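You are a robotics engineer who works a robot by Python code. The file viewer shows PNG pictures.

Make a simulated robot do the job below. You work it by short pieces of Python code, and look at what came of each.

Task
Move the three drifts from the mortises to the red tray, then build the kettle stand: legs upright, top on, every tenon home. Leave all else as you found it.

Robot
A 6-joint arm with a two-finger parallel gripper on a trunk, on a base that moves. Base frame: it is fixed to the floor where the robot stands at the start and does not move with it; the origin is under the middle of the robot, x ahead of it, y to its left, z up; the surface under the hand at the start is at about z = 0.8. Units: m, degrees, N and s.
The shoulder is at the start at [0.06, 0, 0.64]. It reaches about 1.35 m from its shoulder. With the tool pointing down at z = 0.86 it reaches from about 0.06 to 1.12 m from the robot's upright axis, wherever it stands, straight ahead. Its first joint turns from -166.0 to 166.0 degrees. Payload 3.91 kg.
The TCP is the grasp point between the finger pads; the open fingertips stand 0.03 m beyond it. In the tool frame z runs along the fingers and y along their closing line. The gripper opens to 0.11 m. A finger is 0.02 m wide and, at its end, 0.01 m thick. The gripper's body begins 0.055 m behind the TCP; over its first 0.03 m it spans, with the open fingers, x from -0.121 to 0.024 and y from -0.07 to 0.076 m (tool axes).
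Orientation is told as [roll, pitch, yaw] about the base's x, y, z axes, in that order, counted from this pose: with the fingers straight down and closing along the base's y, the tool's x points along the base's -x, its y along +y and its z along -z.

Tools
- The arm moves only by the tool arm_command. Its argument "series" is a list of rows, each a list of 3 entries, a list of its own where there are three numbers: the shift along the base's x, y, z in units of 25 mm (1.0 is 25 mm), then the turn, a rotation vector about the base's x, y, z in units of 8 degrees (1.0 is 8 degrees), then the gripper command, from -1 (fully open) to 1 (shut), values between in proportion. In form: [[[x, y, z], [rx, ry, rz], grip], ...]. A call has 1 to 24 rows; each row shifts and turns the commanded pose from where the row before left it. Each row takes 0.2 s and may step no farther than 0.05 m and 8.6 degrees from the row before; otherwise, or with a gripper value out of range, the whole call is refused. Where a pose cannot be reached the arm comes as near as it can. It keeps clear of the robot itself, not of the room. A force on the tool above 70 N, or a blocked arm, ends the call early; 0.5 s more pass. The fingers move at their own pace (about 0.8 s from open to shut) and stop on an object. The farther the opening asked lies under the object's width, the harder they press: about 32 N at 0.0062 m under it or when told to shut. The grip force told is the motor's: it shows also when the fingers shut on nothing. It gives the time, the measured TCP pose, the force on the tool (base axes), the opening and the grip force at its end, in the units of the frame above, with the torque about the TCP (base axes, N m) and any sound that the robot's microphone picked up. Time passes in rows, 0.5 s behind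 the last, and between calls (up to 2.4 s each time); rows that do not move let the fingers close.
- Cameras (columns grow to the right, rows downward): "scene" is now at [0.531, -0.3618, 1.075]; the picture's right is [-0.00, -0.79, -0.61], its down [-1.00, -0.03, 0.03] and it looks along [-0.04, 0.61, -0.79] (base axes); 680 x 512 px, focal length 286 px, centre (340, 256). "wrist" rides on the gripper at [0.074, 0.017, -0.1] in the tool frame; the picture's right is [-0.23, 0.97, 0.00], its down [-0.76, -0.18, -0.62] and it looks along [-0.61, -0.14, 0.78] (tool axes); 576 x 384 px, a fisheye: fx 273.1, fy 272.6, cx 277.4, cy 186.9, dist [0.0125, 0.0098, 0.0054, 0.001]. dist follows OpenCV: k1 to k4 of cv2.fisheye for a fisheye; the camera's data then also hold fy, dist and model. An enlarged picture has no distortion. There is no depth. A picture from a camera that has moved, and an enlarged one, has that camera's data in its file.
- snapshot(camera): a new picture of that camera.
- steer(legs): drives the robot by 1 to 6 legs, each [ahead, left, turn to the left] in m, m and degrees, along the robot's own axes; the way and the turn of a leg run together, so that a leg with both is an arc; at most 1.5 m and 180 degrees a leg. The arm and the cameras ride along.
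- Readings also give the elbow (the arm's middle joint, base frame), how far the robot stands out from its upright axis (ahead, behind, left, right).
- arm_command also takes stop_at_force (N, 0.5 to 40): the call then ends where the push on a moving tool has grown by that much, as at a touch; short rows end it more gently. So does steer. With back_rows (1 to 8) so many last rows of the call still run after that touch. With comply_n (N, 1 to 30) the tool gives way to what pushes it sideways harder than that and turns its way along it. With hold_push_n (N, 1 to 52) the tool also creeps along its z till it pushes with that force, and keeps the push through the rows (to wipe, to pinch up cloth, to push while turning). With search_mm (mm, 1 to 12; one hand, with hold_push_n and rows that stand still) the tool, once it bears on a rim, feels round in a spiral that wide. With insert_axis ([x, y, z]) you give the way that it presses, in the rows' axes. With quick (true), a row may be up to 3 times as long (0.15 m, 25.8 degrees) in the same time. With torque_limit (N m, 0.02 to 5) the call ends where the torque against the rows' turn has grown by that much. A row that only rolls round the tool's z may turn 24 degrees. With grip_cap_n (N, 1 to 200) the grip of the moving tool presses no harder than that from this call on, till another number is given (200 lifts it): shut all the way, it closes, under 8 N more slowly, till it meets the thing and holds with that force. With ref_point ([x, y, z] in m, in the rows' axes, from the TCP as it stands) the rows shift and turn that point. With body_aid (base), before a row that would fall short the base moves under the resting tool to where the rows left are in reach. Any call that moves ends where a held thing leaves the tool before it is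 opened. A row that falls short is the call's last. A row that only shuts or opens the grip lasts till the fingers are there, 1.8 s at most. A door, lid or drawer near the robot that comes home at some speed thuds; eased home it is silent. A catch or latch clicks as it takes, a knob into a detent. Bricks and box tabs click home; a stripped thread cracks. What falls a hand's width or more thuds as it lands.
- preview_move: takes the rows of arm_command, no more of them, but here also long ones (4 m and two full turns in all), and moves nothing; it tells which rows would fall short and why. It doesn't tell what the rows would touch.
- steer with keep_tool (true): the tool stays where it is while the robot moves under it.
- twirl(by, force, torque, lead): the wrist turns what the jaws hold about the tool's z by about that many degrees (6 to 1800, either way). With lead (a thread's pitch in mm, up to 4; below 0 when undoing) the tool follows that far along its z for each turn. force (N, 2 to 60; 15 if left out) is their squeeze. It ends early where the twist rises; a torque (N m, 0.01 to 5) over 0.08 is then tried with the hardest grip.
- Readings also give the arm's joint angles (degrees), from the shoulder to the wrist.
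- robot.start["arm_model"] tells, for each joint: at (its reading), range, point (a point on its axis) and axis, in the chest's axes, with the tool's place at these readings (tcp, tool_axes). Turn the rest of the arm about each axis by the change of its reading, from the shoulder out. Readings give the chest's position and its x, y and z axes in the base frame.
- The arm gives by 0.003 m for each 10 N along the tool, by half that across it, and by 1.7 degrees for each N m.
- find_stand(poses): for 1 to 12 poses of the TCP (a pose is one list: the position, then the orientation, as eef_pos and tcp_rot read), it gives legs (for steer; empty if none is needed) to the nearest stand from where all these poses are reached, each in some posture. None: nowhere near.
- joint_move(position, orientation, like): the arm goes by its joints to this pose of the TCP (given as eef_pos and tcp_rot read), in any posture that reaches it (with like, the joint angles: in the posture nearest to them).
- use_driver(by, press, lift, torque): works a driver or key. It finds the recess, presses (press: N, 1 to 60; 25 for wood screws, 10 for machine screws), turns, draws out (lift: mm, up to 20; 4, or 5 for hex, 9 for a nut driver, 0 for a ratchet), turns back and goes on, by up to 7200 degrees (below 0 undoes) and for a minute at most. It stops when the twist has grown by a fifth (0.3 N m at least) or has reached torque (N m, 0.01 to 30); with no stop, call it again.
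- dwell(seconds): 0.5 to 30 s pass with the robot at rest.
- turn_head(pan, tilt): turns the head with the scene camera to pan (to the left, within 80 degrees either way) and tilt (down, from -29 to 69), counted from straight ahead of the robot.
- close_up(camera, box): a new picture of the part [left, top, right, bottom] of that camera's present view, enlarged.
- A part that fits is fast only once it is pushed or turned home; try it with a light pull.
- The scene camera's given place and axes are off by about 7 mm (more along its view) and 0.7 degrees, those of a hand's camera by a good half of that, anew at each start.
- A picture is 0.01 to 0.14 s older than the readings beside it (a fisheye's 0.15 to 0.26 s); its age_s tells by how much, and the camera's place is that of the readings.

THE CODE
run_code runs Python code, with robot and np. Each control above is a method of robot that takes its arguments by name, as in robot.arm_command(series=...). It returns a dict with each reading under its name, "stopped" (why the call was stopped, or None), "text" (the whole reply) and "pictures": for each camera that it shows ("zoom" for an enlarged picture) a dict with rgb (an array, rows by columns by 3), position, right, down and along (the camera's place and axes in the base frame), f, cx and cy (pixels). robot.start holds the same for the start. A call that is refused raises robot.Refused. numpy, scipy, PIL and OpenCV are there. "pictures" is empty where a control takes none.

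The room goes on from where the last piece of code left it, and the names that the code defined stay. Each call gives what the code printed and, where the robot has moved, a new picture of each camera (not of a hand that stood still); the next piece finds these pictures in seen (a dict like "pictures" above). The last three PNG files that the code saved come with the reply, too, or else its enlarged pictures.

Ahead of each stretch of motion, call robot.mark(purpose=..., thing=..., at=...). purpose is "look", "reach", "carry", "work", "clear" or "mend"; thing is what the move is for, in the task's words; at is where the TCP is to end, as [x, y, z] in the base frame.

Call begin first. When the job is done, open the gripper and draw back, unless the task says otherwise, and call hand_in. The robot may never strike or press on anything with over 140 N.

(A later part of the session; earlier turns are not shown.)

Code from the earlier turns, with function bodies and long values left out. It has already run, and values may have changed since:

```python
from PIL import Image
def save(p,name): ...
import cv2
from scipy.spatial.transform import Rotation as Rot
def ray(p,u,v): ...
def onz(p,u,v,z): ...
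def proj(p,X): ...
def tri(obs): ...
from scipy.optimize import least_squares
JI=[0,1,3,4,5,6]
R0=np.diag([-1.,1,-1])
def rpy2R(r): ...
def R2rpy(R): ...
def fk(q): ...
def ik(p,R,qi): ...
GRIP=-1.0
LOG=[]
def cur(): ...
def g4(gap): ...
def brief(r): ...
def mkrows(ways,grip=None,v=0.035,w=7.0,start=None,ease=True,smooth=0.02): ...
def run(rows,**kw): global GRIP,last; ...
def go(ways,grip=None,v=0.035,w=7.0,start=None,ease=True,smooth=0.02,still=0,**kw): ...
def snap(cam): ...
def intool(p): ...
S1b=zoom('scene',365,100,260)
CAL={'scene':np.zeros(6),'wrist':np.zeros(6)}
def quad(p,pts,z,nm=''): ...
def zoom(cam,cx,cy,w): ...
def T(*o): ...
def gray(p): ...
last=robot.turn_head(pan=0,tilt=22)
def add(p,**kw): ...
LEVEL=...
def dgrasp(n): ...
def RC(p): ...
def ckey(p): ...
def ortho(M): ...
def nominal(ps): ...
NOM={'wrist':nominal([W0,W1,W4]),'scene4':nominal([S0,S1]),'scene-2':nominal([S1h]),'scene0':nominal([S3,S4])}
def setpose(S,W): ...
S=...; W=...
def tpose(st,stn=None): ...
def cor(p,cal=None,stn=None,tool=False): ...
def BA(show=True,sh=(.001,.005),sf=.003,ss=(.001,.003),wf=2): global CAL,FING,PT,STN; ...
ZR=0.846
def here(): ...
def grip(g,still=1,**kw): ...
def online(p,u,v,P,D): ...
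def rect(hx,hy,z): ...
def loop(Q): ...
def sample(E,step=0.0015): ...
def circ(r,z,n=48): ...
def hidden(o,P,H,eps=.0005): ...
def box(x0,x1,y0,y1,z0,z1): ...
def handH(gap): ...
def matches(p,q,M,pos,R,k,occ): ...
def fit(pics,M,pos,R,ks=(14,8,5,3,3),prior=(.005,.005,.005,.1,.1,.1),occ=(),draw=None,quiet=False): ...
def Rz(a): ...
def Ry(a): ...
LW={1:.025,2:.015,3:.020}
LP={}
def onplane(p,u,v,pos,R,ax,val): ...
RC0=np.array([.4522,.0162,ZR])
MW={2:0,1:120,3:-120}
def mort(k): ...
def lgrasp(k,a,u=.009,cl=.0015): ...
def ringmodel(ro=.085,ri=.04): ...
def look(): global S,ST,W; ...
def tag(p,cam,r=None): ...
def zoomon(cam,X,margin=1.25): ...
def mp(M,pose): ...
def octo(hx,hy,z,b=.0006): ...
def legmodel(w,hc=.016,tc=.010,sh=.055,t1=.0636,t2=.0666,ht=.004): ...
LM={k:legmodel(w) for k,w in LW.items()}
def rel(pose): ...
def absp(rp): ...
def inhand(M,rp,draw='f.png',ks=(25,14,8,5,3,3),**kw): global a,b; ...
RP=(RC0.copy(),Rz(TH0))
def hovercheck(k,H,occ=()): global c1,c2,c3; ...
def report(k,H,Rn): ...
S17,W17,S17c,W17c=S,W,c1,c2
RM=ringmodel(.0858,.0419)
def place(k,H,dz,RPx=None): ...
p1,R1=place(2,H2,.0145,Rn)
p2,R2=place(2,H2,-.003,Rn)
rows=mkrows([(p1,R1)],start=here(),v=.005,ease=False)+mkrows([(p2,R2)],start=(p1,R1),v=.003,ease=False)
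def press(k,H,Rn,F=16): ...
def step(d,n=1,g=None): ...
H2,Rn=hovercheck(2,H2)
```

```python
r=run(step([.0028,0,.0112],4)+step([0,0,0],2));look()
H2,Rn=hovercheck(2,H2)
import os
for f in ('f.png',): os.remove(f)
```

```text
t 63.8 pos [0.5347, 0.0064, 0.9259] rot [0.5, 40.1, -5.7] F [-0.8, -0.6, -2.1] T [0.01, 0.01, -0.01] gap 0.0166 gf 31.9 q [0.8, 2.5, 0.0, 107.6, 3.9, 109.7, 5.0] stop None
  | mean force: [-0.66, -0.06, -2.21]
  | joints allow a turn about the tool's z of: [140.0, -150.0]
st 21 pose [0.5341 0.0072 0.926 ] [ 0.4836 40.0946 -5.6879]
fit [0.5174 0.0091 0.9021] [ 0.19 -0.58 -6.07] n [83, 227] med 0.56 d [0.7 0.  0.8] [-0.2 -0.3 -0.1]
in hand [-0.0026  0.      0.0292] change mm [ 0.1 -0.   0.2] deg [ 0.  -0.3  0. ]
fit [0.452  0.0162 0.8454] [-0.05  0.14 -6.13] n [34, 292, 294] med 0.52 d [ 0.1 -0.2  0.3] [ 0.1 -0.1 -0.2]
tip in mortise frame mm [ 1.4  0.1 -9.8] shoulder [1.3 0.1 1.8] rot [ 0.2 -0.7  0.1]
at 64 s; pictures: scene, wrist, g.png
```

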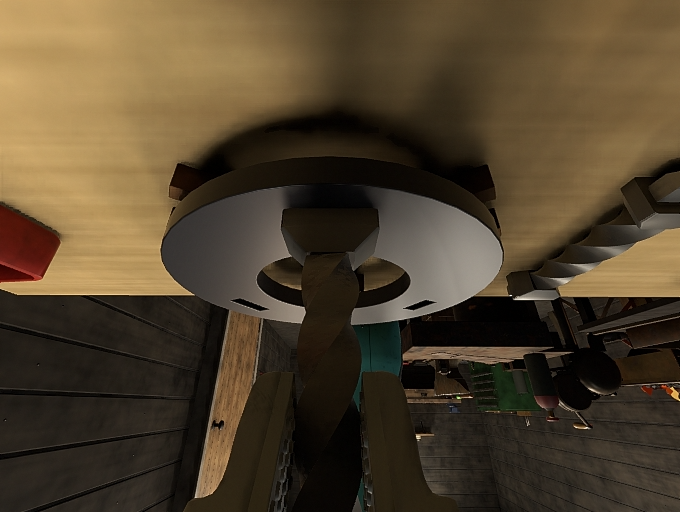

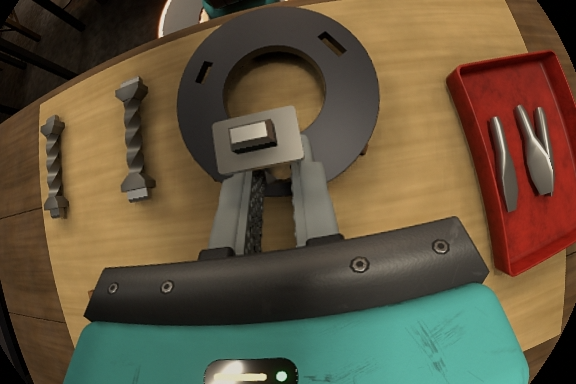

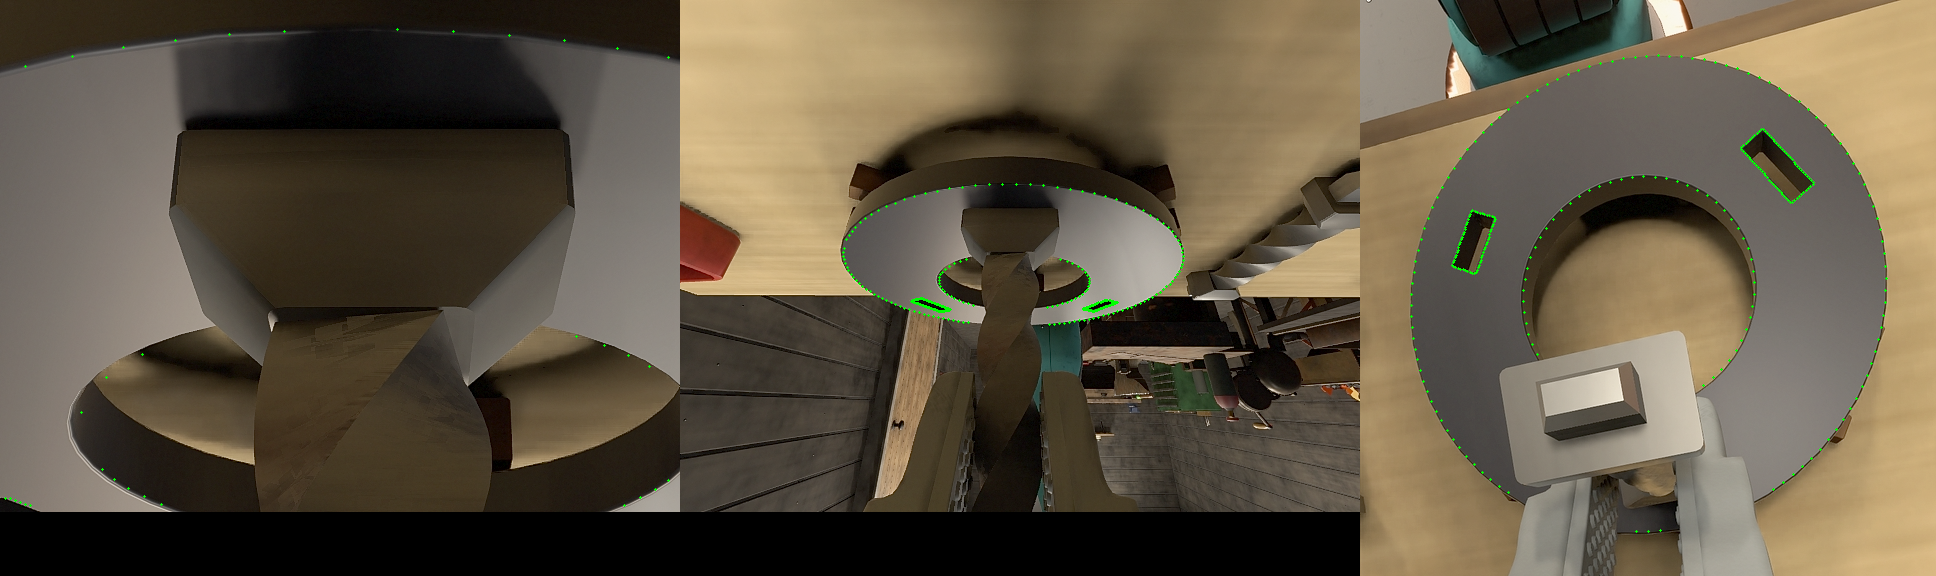

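```python
def boxpts(x0,x1,y0,y1,z0,z1,d=.008):
    g=[np.linspace(a,b,max(2,int(abs(b-a)/d)+1)) for a,b in ((x0,x1),(y0,y1),(z0,z1))]
    return np.stack(np.meshgrid(*g),-1).reshape(-1,3)
HEAD=boxpts(-.044,.02,-.045,.045,0,.098)@Ry(22).T+[-.08,0,-.13]
def handpts(gap):
    return dict(rail=boxpts(-.025,.025,-.072,.072,-.15,-.055),cam=boxpts(.045,.105,-.015,.05,-.135,-.085),head=HEAD,
      fing=np.concatenate([np.r_[boxpts(-.01,.01,sg*gap/2,sg*(gap/2+.01),.012,.03),boxpts(-.012,.012,sg*gap/2,sg*(gap/2+.017),-.055,.012)] for sg in (-1,1)]))
LEGP=np.r_[boxpts(-.01,.01,-.016,.016,.045,.055),boxpts(-.01,.01,-.016,.016,-.055,-.045),boxpts(-.009,.009,-.009,.009,-.045,.045),boxpts(-.004,.004,-.012,.012,-.0666,.0666)]
def sdbox(X,pos,R,h):
    q=np.abs((X-pos)@R)-h;return np.linalg.norm(q.clip(0),axis=1)+q.max(1).clip(max=0)
def clear(rows,start,standing=(),lying=(),held=None,skip=0,top=False):
    p,R=start;best={};q=np.array([last['joint angles'][j] for j in JI]);Q=[];E=0
    for i,row in enumerate(rows):
        for h in range(2):
            p=p+np.array(row[0])*.0125;R=Rot.from_rotvec(np.radians(np.array(row[1])*4)).as_matrix()@R
            if i<skip: continue
            P=handpts((1-row[2])*.055 if row[2]<1 else last['finger_gap'])
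            if held is not None: P['held']=held
            for n,X in P.items():
                X=p+X@R.T;D={'board':X[:,2]-.814,'ring':np.maximum(np.hypot(*(X-RC0)[:,:2].T)-.086,X[:,2]-ZR),'tray':sdbox(X,[.57,.252,.83],np.eye(3),[.1,.077,.015])}
                for k in standing: D['S%d'%k]=sdbox(X,mort(k)[0]+[0,0,.061],Rz(mort(k)[1]),[.01,.016,.061])
                for k in lying: D['L%d'%k]=sdbox(X,*LP[k],[.01,.016,.067])
                if top: D['top']=np.maximum(np.hypot(*(X-RC0)[:,:2].T)-.082,X[:,2]-.968)
                for o,d in D.items():
                    if d.min()<best.get((n,o),(.03,))[0]: best[(n,o)]=(round(float(d.min()),3),i)
        q,e=ik(p,R,q);Q.append(q);E=max(E,e)
    print(len(rows),'rows; near:',best,'ik err',round(E,2),'qmin',np.min(Q,0).round(0),'qmax',np.max(Q,0).round(0),'max dq',np.abs(np.diff(Q,axis=0)).max(0).round(0))
robot.mark(purpose='work',thing='leg with the narrow tenons',at=place(2,H2,0,Rn)[0].tolist())
r=run(step([-.0009,-.0001,-.0032],2)+step([0,0,0],1))
p,R=here()
robot.mark(purpose='clear',thing='leg with the narrow tenons',at=[0.575,0.0,0.95])
grip(g4(.046),still=1);look()
L2s=fit([zoomon('scene',mp(LM[2],absp(H2))),zoomon('wrist',mp(LM[2],absp(H2)),1.4)],LM[2],*absp(H2),ks=(20,14,8,5,3))
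Rn=fit([S,zoomon('wrist',mp(RM,RP),1.05)],RM,*RP,occ=[(LM[2],)+L2s],ks=(8,5,3,3));report(2,rel(L2s),Rn)
gp,gR=lgrasp(1,43,cl=.003);p,R=here()
rows=mkrows([(p+[.045,-.005,.025],Rz(-6)@Ry(37)@R0),([.565,-.09,.955],[0,20,-6]),([.435,-.133,.915],[0,-36,-6]),(gp+[0,0,.03],gR)],start=here(),smooth=.02)
clear(rows,here(),[2],[1,3])
```

```text
t 64.5 pos [0.5323, 0.0074, 0.9248] rot [0.3, 40.1, -5.8] F [-0.1, -0.7, 0.1] T [-0.08, 0.04, -0.01] gap 0.0166 gf 32.0 q [0.6, 2.5, 0.0, 107.7, 3.8, 109.6, 5.2] stop None
  | joints allow a turn about the tool's z of: [140.0, -150.0]
t 65.3 pos [0.533, 0.0083, 0.9243] rot [0.4, 39.6, -5.8] F [0.0, -0.2, 0.4] T [0.01, -0.04, 0.0] gap 0.0463 gf 0.1 q [0.6, 2.4, 0.0, 107.8, 3.8, 109.2, 5.2] stop None
  | mean force: [-0.19, -0.32, 0.72]
  | joints allow a turn about the tool's z of: [140.0, -150.0]
st 22 pose [0.5331 0.0079 0.9242] [ 0.2654 39.6386 -5.8003]
fit [0.5173 0.0095 0.9012] [ 0.05 -0.01 -6.19] n [83, 295] med 0.62 d [ 0.8 -0.2  1. ] [ 0.1  1.  -0.1]
fit [0.4518 0.0164 0.8454] [-0.02 -0.17 -6.17] n [293, 296] med 0.5 d [-0.4  0.2 -0.6] [-0.  -0.2  0. ]
tip in mortise frame mm [  0.8   0.3 -11.1] shoulder [0.9 0.3 0.5] rot [ 0.1  0.2 -0. ]
16 rows; near: {('fing', 'S2'): (0.006, 0), ('fing', 'ring'): (0.025, 15), ('fing', 'L1'): (0.015, 15)} ik err 0.0 qmin [  1. -34. 102.  -1.  33. -40.] qmax [ 28.   5. 142.  28. 110.   5.] max dq [3. 4. 5. 7. 7. 8.]
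at 65 s; pictures: scene, wrist, 170_zoom.png, 171_zoom.png, 172_zoom.png
```

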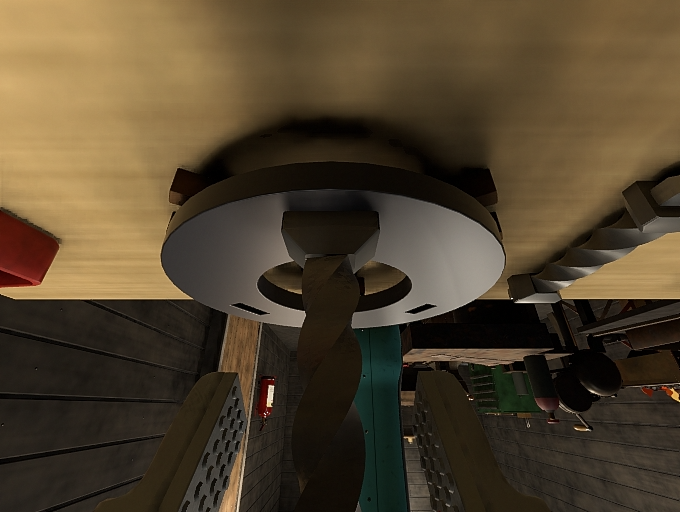

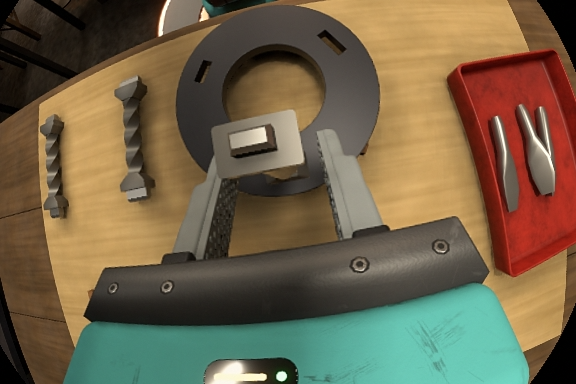

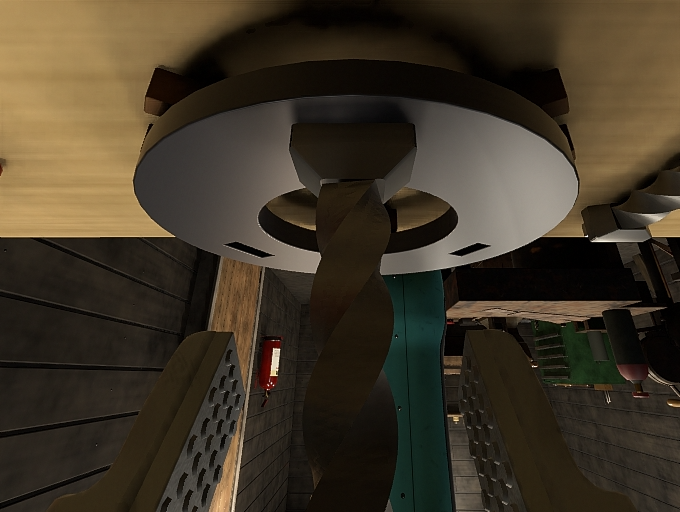

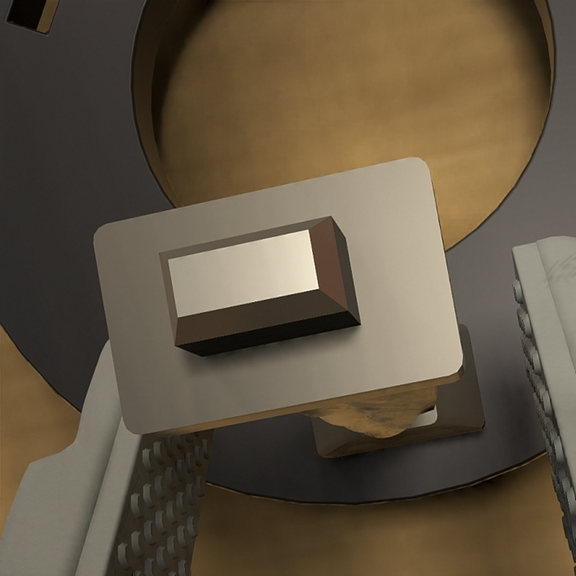

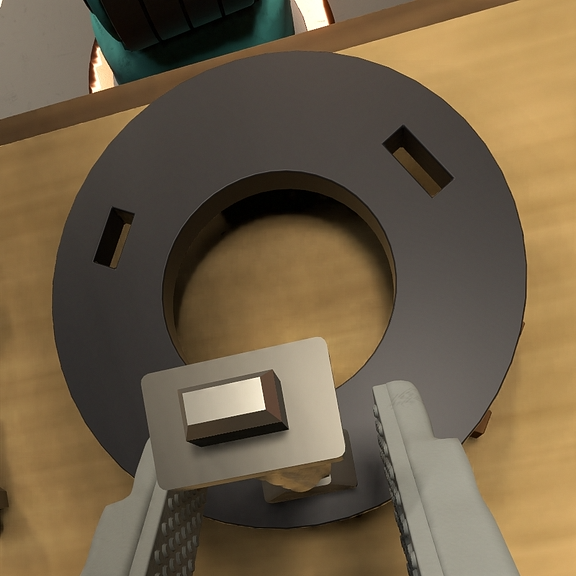

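```python
rows=mkrows([(p+[.06,-.0065,.025],Rz(-6)@Ry(36)@R0),([.565,-.09,.955],[0,18,-6]),([.435,-.133,.915],[0,-36,-6]),(gp+[0,0,.027],gR)],start=here(),smooth=.015,v=.03)
clear(rows,here(),[2],[1,3],skip=2)
robot.mark(purpose='reach',thing='leg with the wide tenons',at=gp.tolist())
r=run(rows+step([0,0,0],2));look()
def lying(k):
    a=zoomon('scene',mp(LM[k],LP[k]));b=zoomon('wrist',mp(LM[k],LP[k]),1.4)
    P=fit([S,W],LM[k],*LP[k],ks=(8,5,3),quiet=True)
    P=fit([a,b],LM[k],*P,draw='f.png');p,R=here();print('corner in leg frame',P[1].T@(p+R@[.01,0,.03]-P[0]));return P
L1=lying(1)
```

```text
17 rows; near: {('fing', 'S2'): (0.021, 2), ('fing', 'ring'): (0.024, 16), ('fing', 'L1'): (0.012, 16), ('fing', 'board'): (0.03, 16)} ik err 0.0 qmin [  1. -33. 101.  -1.  33. -41.] qmax [ 28.   6. 143.  28. 110.   5.] max dq [3. 4. 4. 6. 7. 7.]
t 69.3 pos [0.4132, -0.1312, 0.8739] rot [-0.1, -42.7, -6.2] F [0.0, 0.3, 1.7] T [0.0, 0.01, 0.01] gap 0.0463 gf 0.0 q [28.4, -33.5, 0.0, 142.6, 27.6, 33.4, -40.3] stop None
  | mean force: [0.35, -0.12, -0.49]
  | joints allow a turn about the tool's z of: [210.0, -130.0]
st 23 pose [ 0.4125 -0.1312  0.8731] [ -0.0873 -42.7722  -6.2264]
fit [ 0.4369 -0.1334  0.823 ] [-155.34  -89.49  149.17] n [132, 256] med 0.52 d [-0.3  0.3  0.5] [-0.3  0.1 -0.1]
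corner in leg frame [ 0.0214 -0.0006  0.0113]
at 69 s; pictures: scene, wrist, f.png
```

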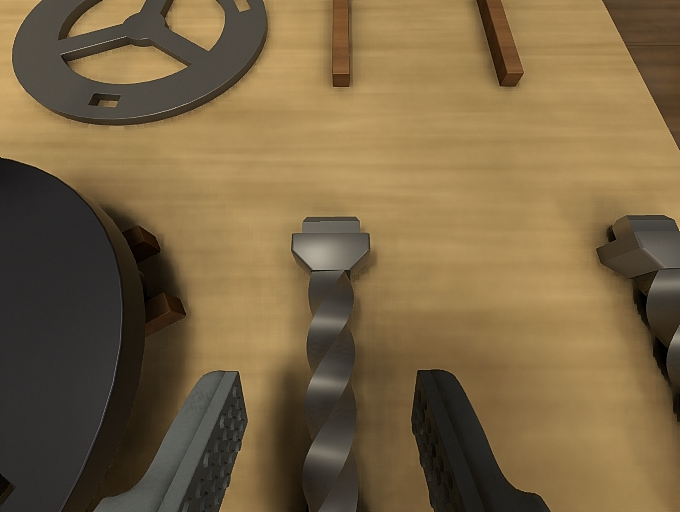

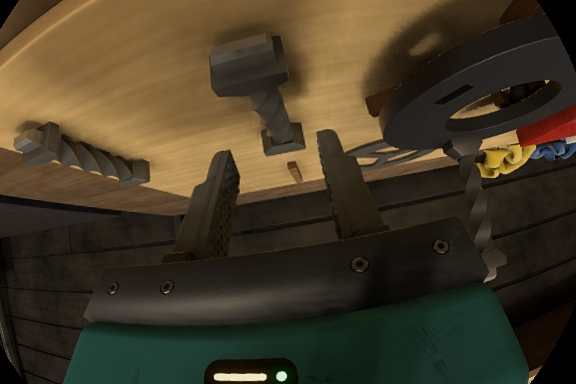

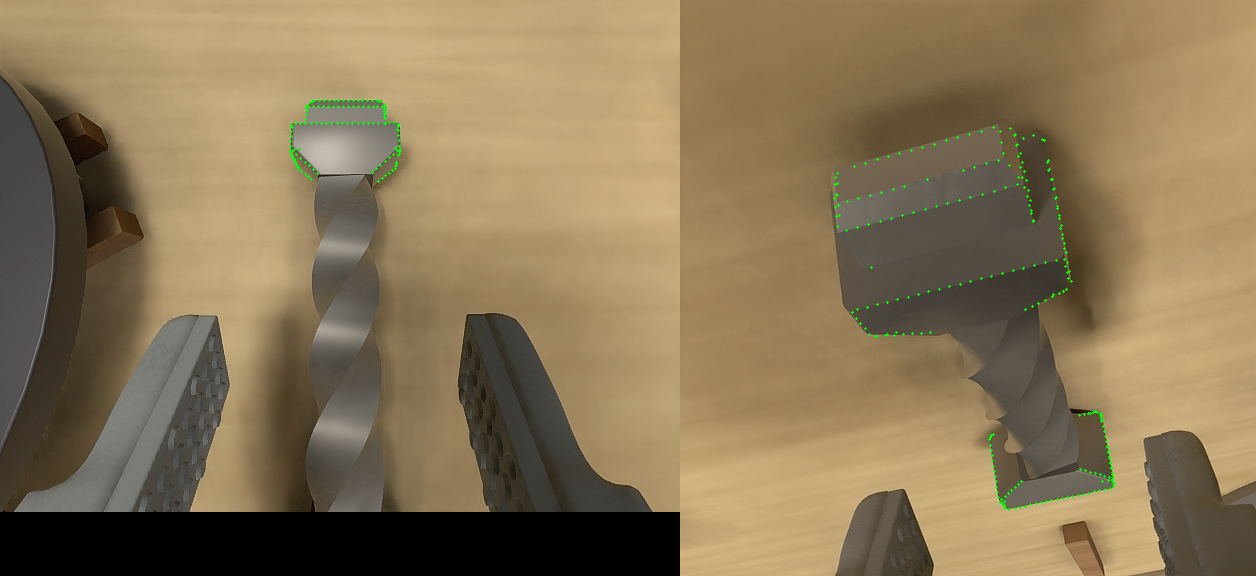

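```python
LP0={k:(v[0].copy(),v[1].copy()) for k,v in LP.items()}
LP[1]=(L1[0],LP[1][1]);gp,gR=lgrasp(1,43,cl=.0028)
robot.mark(purpose='reach',thing='leg with the wide tenons',at=gp.tolist())
r=go([(gp,gR)],v=0.012,start=here(),stop_at_force=6)
grip(1,still=0);look()
H1=inhand(LM[1],rel(L1))
hp,hR=place(1,H1,.018);print(hp,R2rpy(hR))
p,R=here()
def slerp(A,B,t): return Rot.from_rotvec(t*Rot.from_matrix(B@A.T).as_rotvec()).as_matrix()@A
rows=mkrows([(p+[0,0,.05],R),([.39,-.09,.955],slerp(R,hR,.3)),([.395,.04,.965],slerp(R,hR,.8)),(hp+[0,0,.015],hR),(hp,hR)],start=here(),v=.03,w=7,smooth=.015)
clear(rows,here(),[2],[3],held=H1[0]+LEGP@H1[1].T,skip=2)
print(robot.preview_move(series=rows[:24])['text'])
```

```text
t 71.1 pos [0.4142, -0.131, 0.8443] rot [-0.1, -42.7, -6.2] F [-0.4, 0.2, -0.3] T [-0.01, 0.0, 0.01] gap 0.0463 gf 0.0 q [28.1, -32.3, 0.0, 145.1, 30.1, 30.1, -43.1] stop None
  | joints allow a turn about the tool's z of: [210.0, -130.0]
t 71.9 pos [0.4149, -0.1305, 0.8459] rot [-0.1, -43.0, -6.1] F [-0.5, 0.4, 0.2] T [0.01, -0.12, -0.05] gap 0.0162 gf 32.1 q [28.2, -32.3, 0.0, 145.2, 30.7, 29.8, -43.7] stop None
  | mean force: [-0.03, -0.6, -0.01]
  | joints allow a turn about the tool's z of: [210.0, -130.0]
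st 24 pose [ 0.4145 -0.1302  0.8453] [ -0.1087 -42.9792  -6.1595]
fit [ 0.4368 -0.1326  0.8254] [ 31.91 -89.88 -38.16] n [123, 223] med 0.5 d [-0.4  0.2  0.5] [-0.1 -0.  -0.1]
in hand [-0.0028  0.0001  0.0298] change mm [2.4 0.7 0.2] deg [-0.1  0.6 -0.3]
[0.418  0.0938 0.9415] [  0.0281  46.922  113.9615]
25 rows; near: {('held', 'ring'): (0.006, 24)} ik err 0.0 qmin [-38. -35. 127. -45.  31. -68.] qmax [ 28. -20. 144.  30.  88. -38.] max dq [5. 2. 2. 5. 3. 4.]
every row is in reach
at 72 s; pictures: scene, wrist, f.png
```

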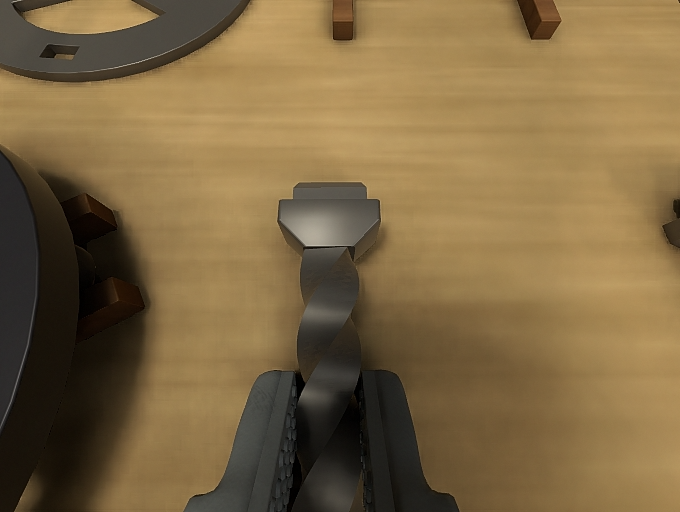

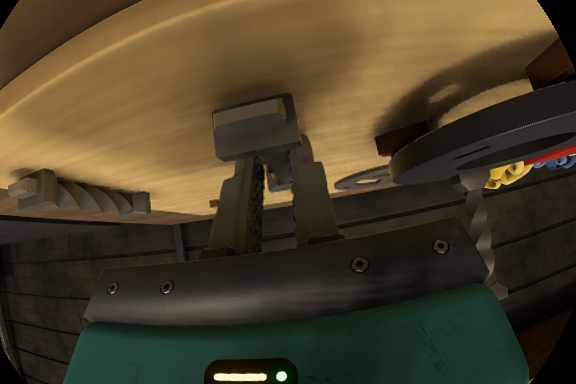

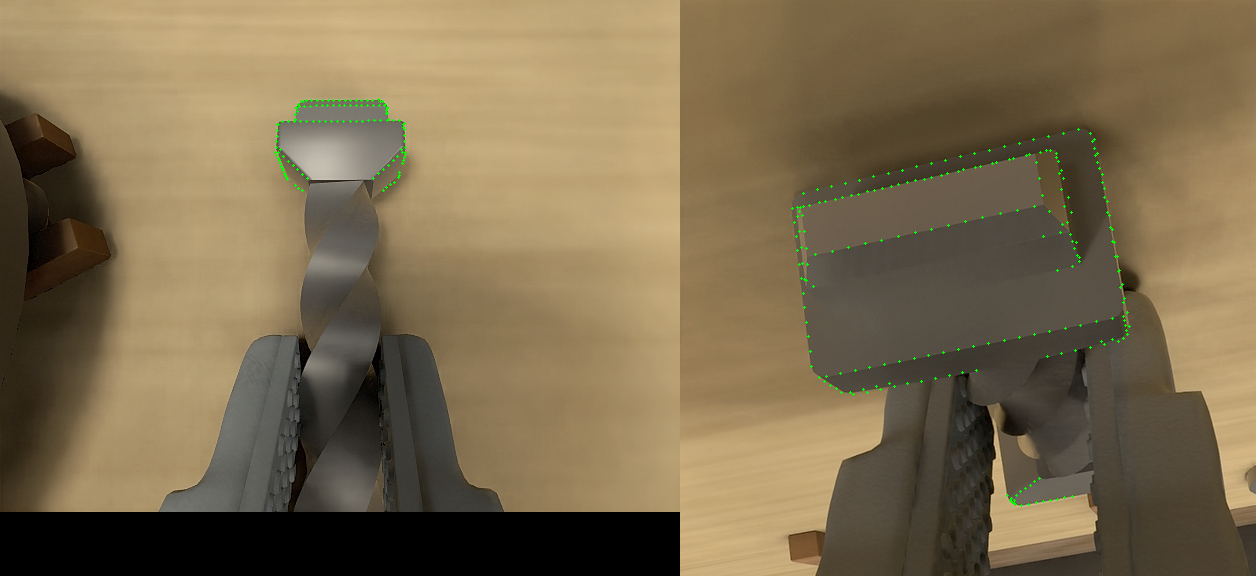

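```python
rows=mkrows([(p+[0,0,.05],R),([.39,-.09,.955],slerp(R,hR,.3)),([.395,.04,.965],slerp(R,hR,.8)),(hp+[0,0,.015],hR),(hp,hR)],start=here(),v=.034,w=8.1,smooth=.015)
clear(rows,here(),[2],[3],held=H1[0]+LEGP@H1[1].T,skip=2)
robot.mark(purpose='carry',thing='leg with the wide tenons',at=place(1,H1,0)[0].tolist())
r=run(rows+step([0,0,0],2));look()
def stand(k): m,th=mort(k);return (LM[k],m+[0,0,.0555],Rz(th))
H1,Rn=hovercheck(1,H1,occ=[stand(2)])
```

```text
22 rows; near: {('held', 'ring'): (0.006, 21)} ik err 0.0 qmin [-38. -35. 127. -45.  31. -68.] qmax [ 28. -20. 144.  30.  88. -38.] max dq [5. 2. 2. 6. 4. 4.]
t 76.9 pos [0.4187, 0.0939, 0.9412] rot [-0.2, 46.7, 113.9] F [0.0, 0.3, -2.3] T [0.05, 0.03, 0.02] gap 0.0162 gf 32.4 q [-37.8, -19.8, 0.0, 128.5, -45.3, 86.7, -67.0] stop None
  | mean force: [0.11, 0.2, -3.0]
  | joints allow a turn about the tool's z of: [240.0, -100.0]
st 25 pose [0.419  0.0944 0.9403] [ -0.2207  46.745  113.8466]
fit [0.4265 0.0761 0.9183] [  0.34   0.03 113.64] n [114, 253] med 0.72 d [-0.2  0.2  0.1] [ 0.1 -0.1  0.2]
in hand [-0.0025  0.0006  0.0296] change mm [-0.   0.5  0.4] deg [ 0.5  0.2 -0.2]
fit [0.4515 0.0174 0.8464] [ 1.57  0.32 -5.67] n [54, 235, 201] med 1.0 d [-0.   0.  -0.3] [ 0.5 -0.2 -0. ]
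tip in mortise frame mm [-1.1 -1.1  3.5] shoulder [-0.8 -1.2 15.1] rot [ 0.8  1.6 -0.7]
at 77 s; pictures: scene, wrist, f.png, g.png
```

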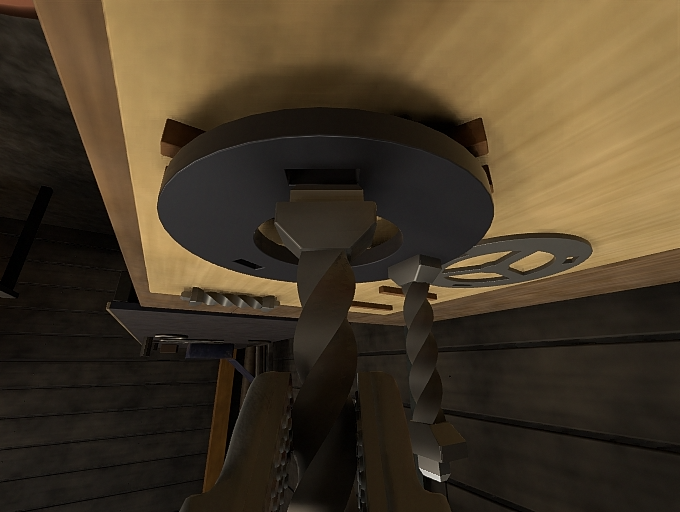

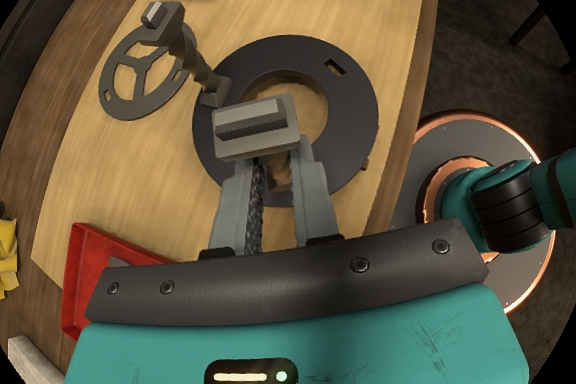

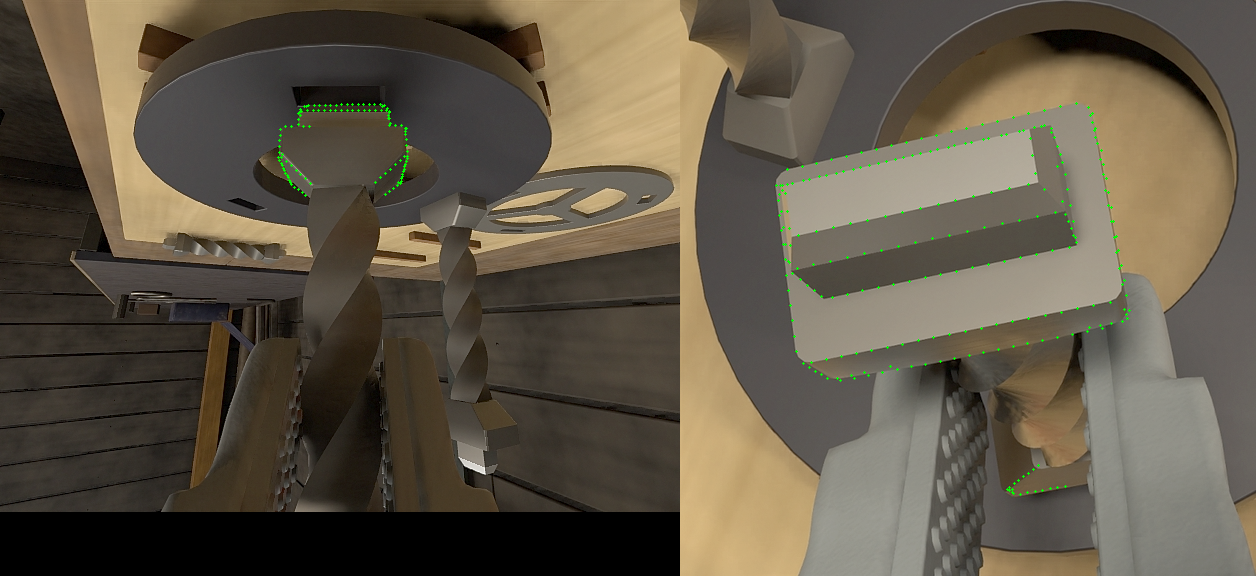

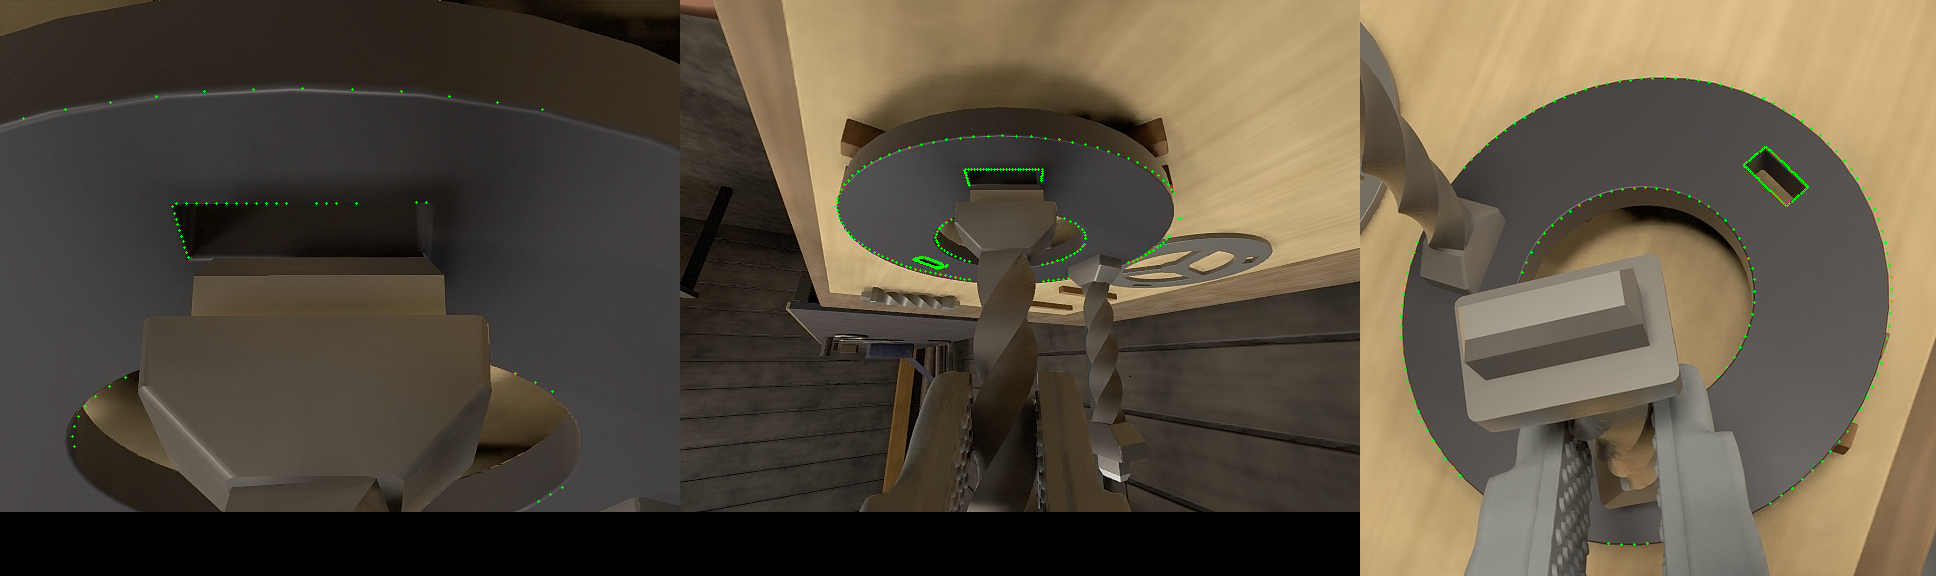

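```python
print(last['head pan, tilt'],intool(S));print([x['head pan, tilt'] for x in LOG[-14:]])
def edge(p): 
    g=cv2.GaussianBlur(np.sqrt(np.asarray(p['rgb']).astype(np.float32)+8),(0,0),.8)
    return np.sqrt((cv2.Sobel(g,-1,1,0)**2+cv2.Sobel(g,-1,0,1)**2).sum(2))
z=zoom('scene',326,400,140)
gap=last['finger_gap']
print(proj(cor(z,tool=True),[[-FING[0],gap/2+.0009,FING[2]],[-FING[0],-gap/2-.0009,FING[2]]]))
im=np.concatenate([np.asarray(x['rgb'])[350:440,240:420] for x in (S17,S)],0);Image.fromarray((255*(im/255.)**.6).astype(np.uint8)).resize((720,720),Image.BICUBIC).save('h.png');save(z,'z.png')
```

```text
[0.0, 22.1] (array([-0.0718, -0.0008, -0.0288]), array([ 0.0001, -1.    ,  0.0014]), array([ 0.9257, -0.0004, -0.3783]), array([0.3783, 0.0013, 0.9256]))
[[0.0, 22.1], [0.0, 22.1], [0.0, 22.1], [0.0, 22.1], [0.0, 22.1], [0.0, 22.1], [0.0, 22.1], [0.0, 22.1], [0.0, 22.1], [0.0, 22.1], [0.0, 22.1], [0.0, 22.1], [0.0, 22.1], [0.0, 22.1]]
[[186.194  118.4708]
 [512.815  116.653 ]]
at 77 s; pictures: h.png, z.png
```

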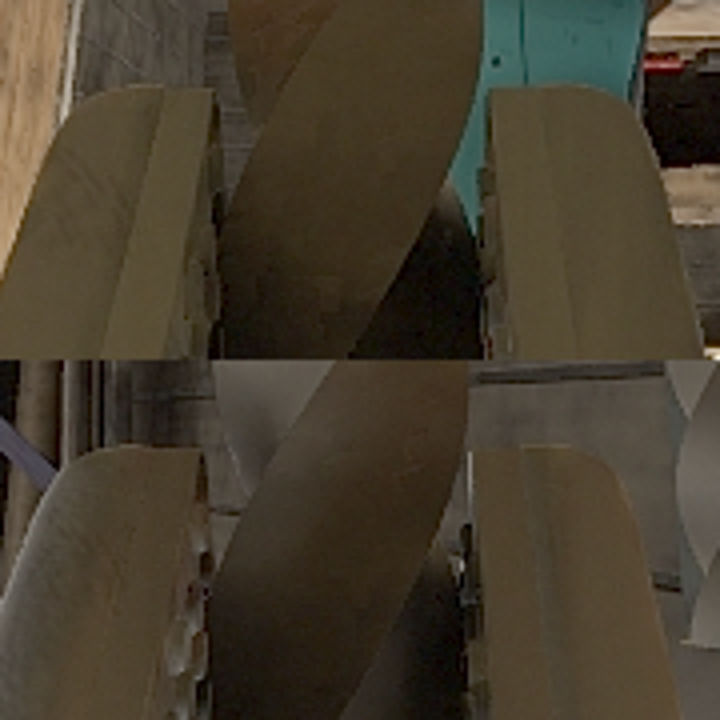

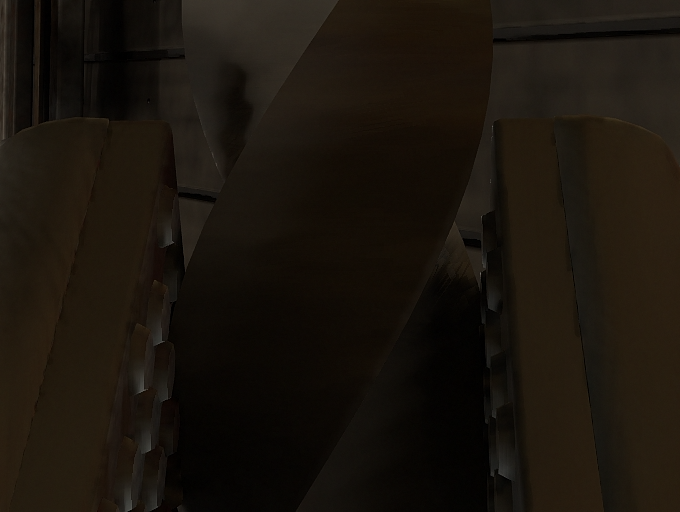

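```python
HP={};PIV=np.array([-.08,0,-.13])
def cor(p,cal=None,stn=None,tool=False):
    cal=cal or CAL; c=cal[ckey(p)]; t,Rc=NOM[ckey(p)]
    t=t+Rc@c[:3];Rc=Rc@Rot.from_rotvec(c[3:6]).as_matrix()
    if p['cam']=='scene' and p['st'] in HP:
        Rh=Rot.from_rotvec(np.r_[HP[p['st']],0]).as_matrix();t=PIV+Rh@(t-PIV);Rc=Rh@Rc
    if not tool:
        P,R=tpose(p['st'],stn);t=P+R@t;Rc=R@Rc
    q=dict(p);q['position']=t;q['right'],q['down'],q['along']=Rc.T
    k=1+cal['f'][int(p['cam']=='wrist')];q['f']=p['f']*k
    if 'fy' in p:q['fy']=p['fy']*k
    return q
def headfix(z,uv):
    gap=z['gap'];X=[[-FING[0],gap/2+.0009,FING[2]],[-FING[0],-gap/2-.0009,FING[2]]]
    def f(x): HP[z['st']]=np.array([x[0],0]);return (proj(cor(z,tool=True),X)-uv)[:,0]
    x=least_squares(f,[0.],x_scale=1e-3).x;f(x);print('head pan offset',np.degrees(x))
headfix(z,[[170,121],[493,120]])
H1,Rn=hovercheck(1,H1,occ=[stand(2)])
```

```text
head pan offset [0.3535]
fit [0.4272 0.0761 0.9181] [ -0.25   0.25 113.87] n [115, 246] med 0.48 d [-0.1  0.1  0. ] [-0.1 -0.2  0.3]
in hand [-0.0024  0.      0.0299] change mm [-0.3 -0.6 -0.1] deg [-0.6  0.2  0.2]
fit [0.452  0.0173 0.8462] [ 1.33  0.68 -6.36] n [63, 243, 202] med 0.56 d [-0.2  0.4  0.1] [ 0.4  0.2 -0.3]
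tip in mortise frame mm [-1.4 -1.1  3.6] shoulder [-1.  -1.1 15.2] rot [-0.2  1.7  0.2]
at 77 s; pictures: f.png, g.png
```

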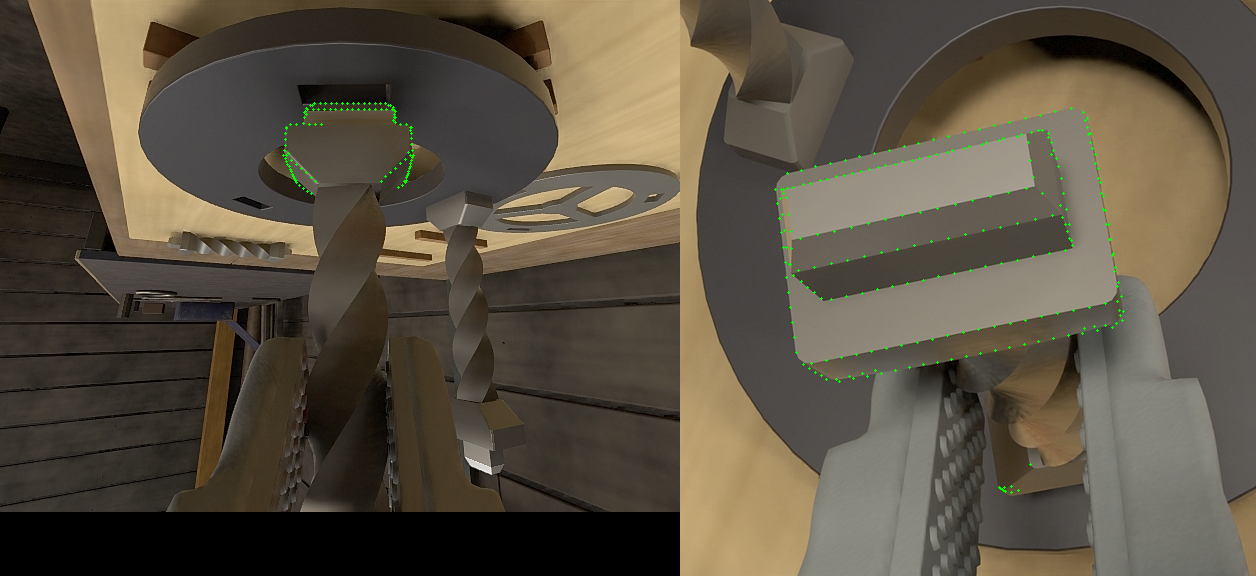

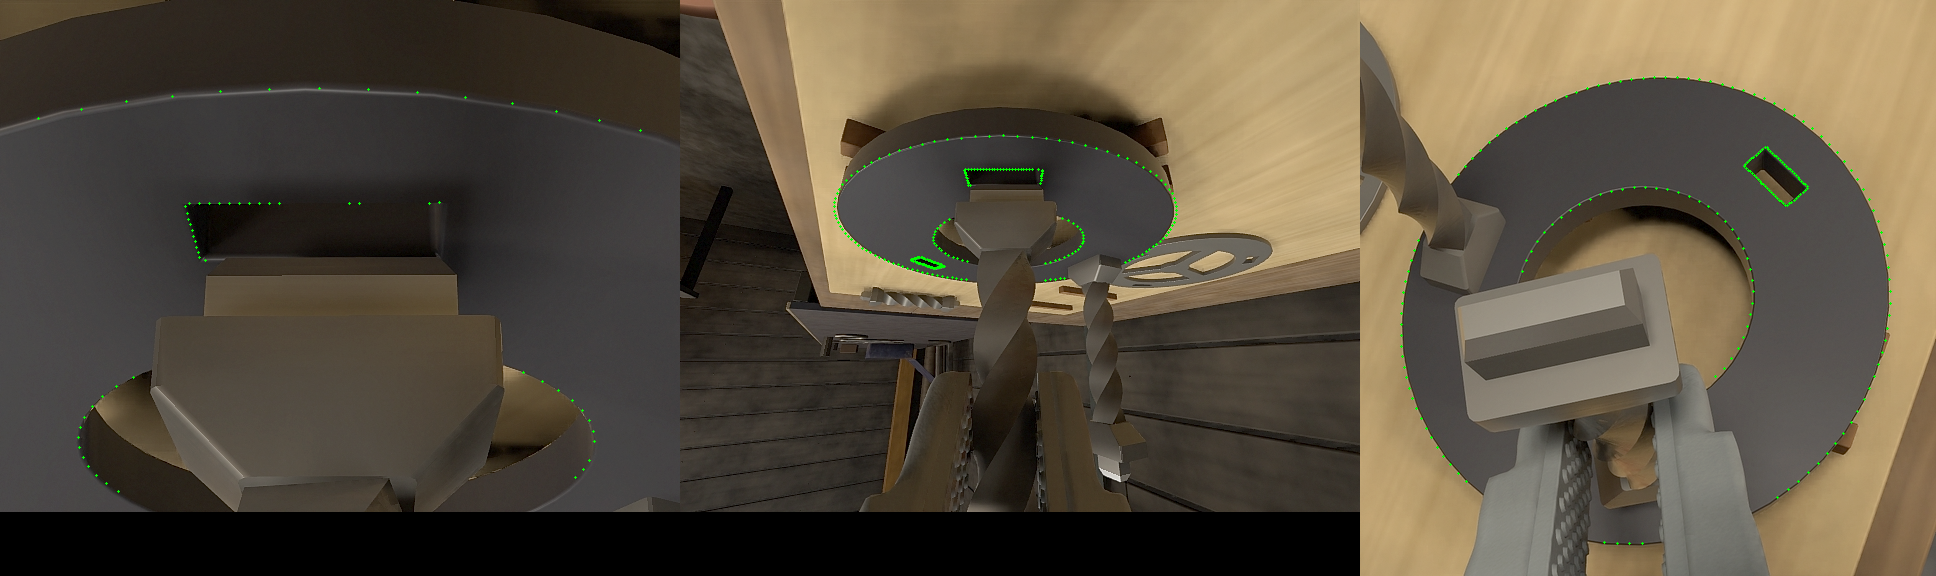

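```python
ZT=np.mean([PT[n][2] for n in LEVEL[0]]);print(ZT)
tN=quad(S1b,[(279,448),(318,450),(317,479),(279,475)],ZT,'top N')
tR=quad(S1b,[(446,67),(477,38),(516,136),(484,161)],ZT,'top R')
tL=quad(S1b,[(170,120),(188,131),(168,199),(150,185)],ZT,'top L')
TC=(tN+tR+tL).mean(0)/3;ang=[np.degrees(np.arctan2(*(t.mean(0)-TC)[[1,0]])) for t in (tN,tR,tL)];print(TC,ang)
TTH=np.mean([ang[0],ang[1]+240,ang[2]+120]);TP=(TC,Rz(TTH))
f=lambda L:[(1000*Rz(TTH).T@(onz(cor(S1b),u,v,ZT)-TC))[:2].round(1) for u,v in L]
print('outer',[np.hypot(*x).round(1) for x in f([(130,245),(549,210),(325,502)])],'inner',[np.hypot(*x).round(1) for x in f([(207,361),(411,363),(192,324),(436,320),(455,210),(325,52)])],'hub',[np.hypot(*x).round(1) for x in f([(302,302),(338,240),(271,235)])],'spoke',f([(287,61),(325,52),(321,209),(285,214)]))
print('under edge',[onplane(S1b,u,v,*TP,1,f([(325,52)])[0][1]/1000) for u,v in [(335,58),(331,200)]])
def topmodel(ro=.08,ri=.050,hw=.006,rh=.015):
    E=loop(circ(ro,0,64));E1=[]
    for k in MW:
        Rk=Rz(MW[k]);E1+=loop((rect(.0048,LW[k]/2+.0008,0)+[.065,0,0])@Rk.T)
        for r in (ri,rh):
            d=np.arcsin(hw/r);aa=np.linspace(-np.pi/3+d,np.pi/3-d,16 if r==ri else 6);Q=np.stack([r*np.cos(aa),r*np.sin(aa),0*aa],1)@Rk.T;E+=list(zip(Q[:-1],Q[1:]))
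        for sg in (-1,1): E.append((Rk@[-np.sqrt(rh**2-hw**2),sg*hw,0],Rk@[-np.sqrt(ri**2-hw**2),sg*hw,0]))
    a,b=sample(E1,.0012),sample(E,.003)
    return dict(H=[],S=(np.r_[a[0],b[0]],np.r_[a[1],b[1]]))
TM=topmodel()
def merge(parts):
    P=[];D=[];H=[]
    for M,p,R in parts:
        P.append(p+M['S'][0]@R.T-RC0);D.append(M['S'][1]@R.T)
        for eq in M['H']: n=eq[:,:3]@R.T;H.append(np.c_[n,eq[:,3]-n@(p-RC0)])
    return dict(H=H,S=(np.concatenate(P),np.concatenate(D)))
WM=merge([(RM,)+RP,stand(2),(TM,)+TP,(LM[3],)+LP0[3]])
o=[(LM[1],)+absp(H1)]
zs=zoom('scene',380,290,500);zw=zoom('wrist',240,150,300)
fit([zs],WM,RC0,np.eye(3),occ=o);fit([zw],WM,RC0,np.eye(3),occ=o);Wn=fit([zs,zw,c2],WM,RC0,np.eye(3),occ=o,draw='g.png')
report(1,H1,(Wn[0],Wn[1]@RP[1]))
```

```text
0.8187686627439583
top N c [ 0.5947 -0.0205  0.8188] sides [np.float64(16.7), np.float64(9.9), np.float64(16.5), np.float64(9.5)]
top R c [ 0.6784 -0.0965  0.8188] sides [np.float64(9.5), np.float64(26.6), np.float64(9.4), np.float64(26.5)]
top L c [0.7024 0.014  0.8188] sides [np.float64(9.1), np.float64(21.5), np.float64(9.9), np.float64(20.9)]
[ 0.6585 -0.0343  0.8188] [np.float64(167.74918260492288), np.float64(-72.25817733487379), np.float64(47.73558197852812)]
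outer [np.float64(78.5), np.float64(78.7), np.float64(78.6)] inner [np.float64(52.3), np.float64(52.4), np.float64(52.0), np.float64(52.7), np.float64(52.5), np.float64(52.3)] hub [np.float64(13.7), np.float64(14.0), np.float64(14.0)] spoke [array([-51.9,  -6.6]), array([-51.8,   7. ]), array([-12.2,   7. ]), array([-12.1,  -6.7])]
under edge [array([-0.0517,  0.007 , -0.0055]), array([-0.0154,  0.007 , -0.0056])]
fit [0.4528 0.0155 0.8459] [ 0.37 -0.1   0.2 ] n [1098] med 0.51 d [ 0.6 -0.7 -0.1] [ 0.4 -0.1  0.2]
fit [0.4522 0.0177 0.8448] [ 0.19 -0.03  0.13] n [783] med 0.51 d [ 0.   1.5 -1.2] [ 0.2 -0.   0.1]
fit [0.4519 0.0178 0.8453] [ 0.07 -0.21  0.34] n [1012, 783, 293] med 0.94 d [-0.3  1.6 -0.7] [ 0.1 -0.2  0.3]
tip in mortise frame mm [-2.  -1.7  6.3] shoulder [-1.9 -1.6 17.9] rot [-0.   0.2 -0.3]
at 77 s; pictures: g.png
```

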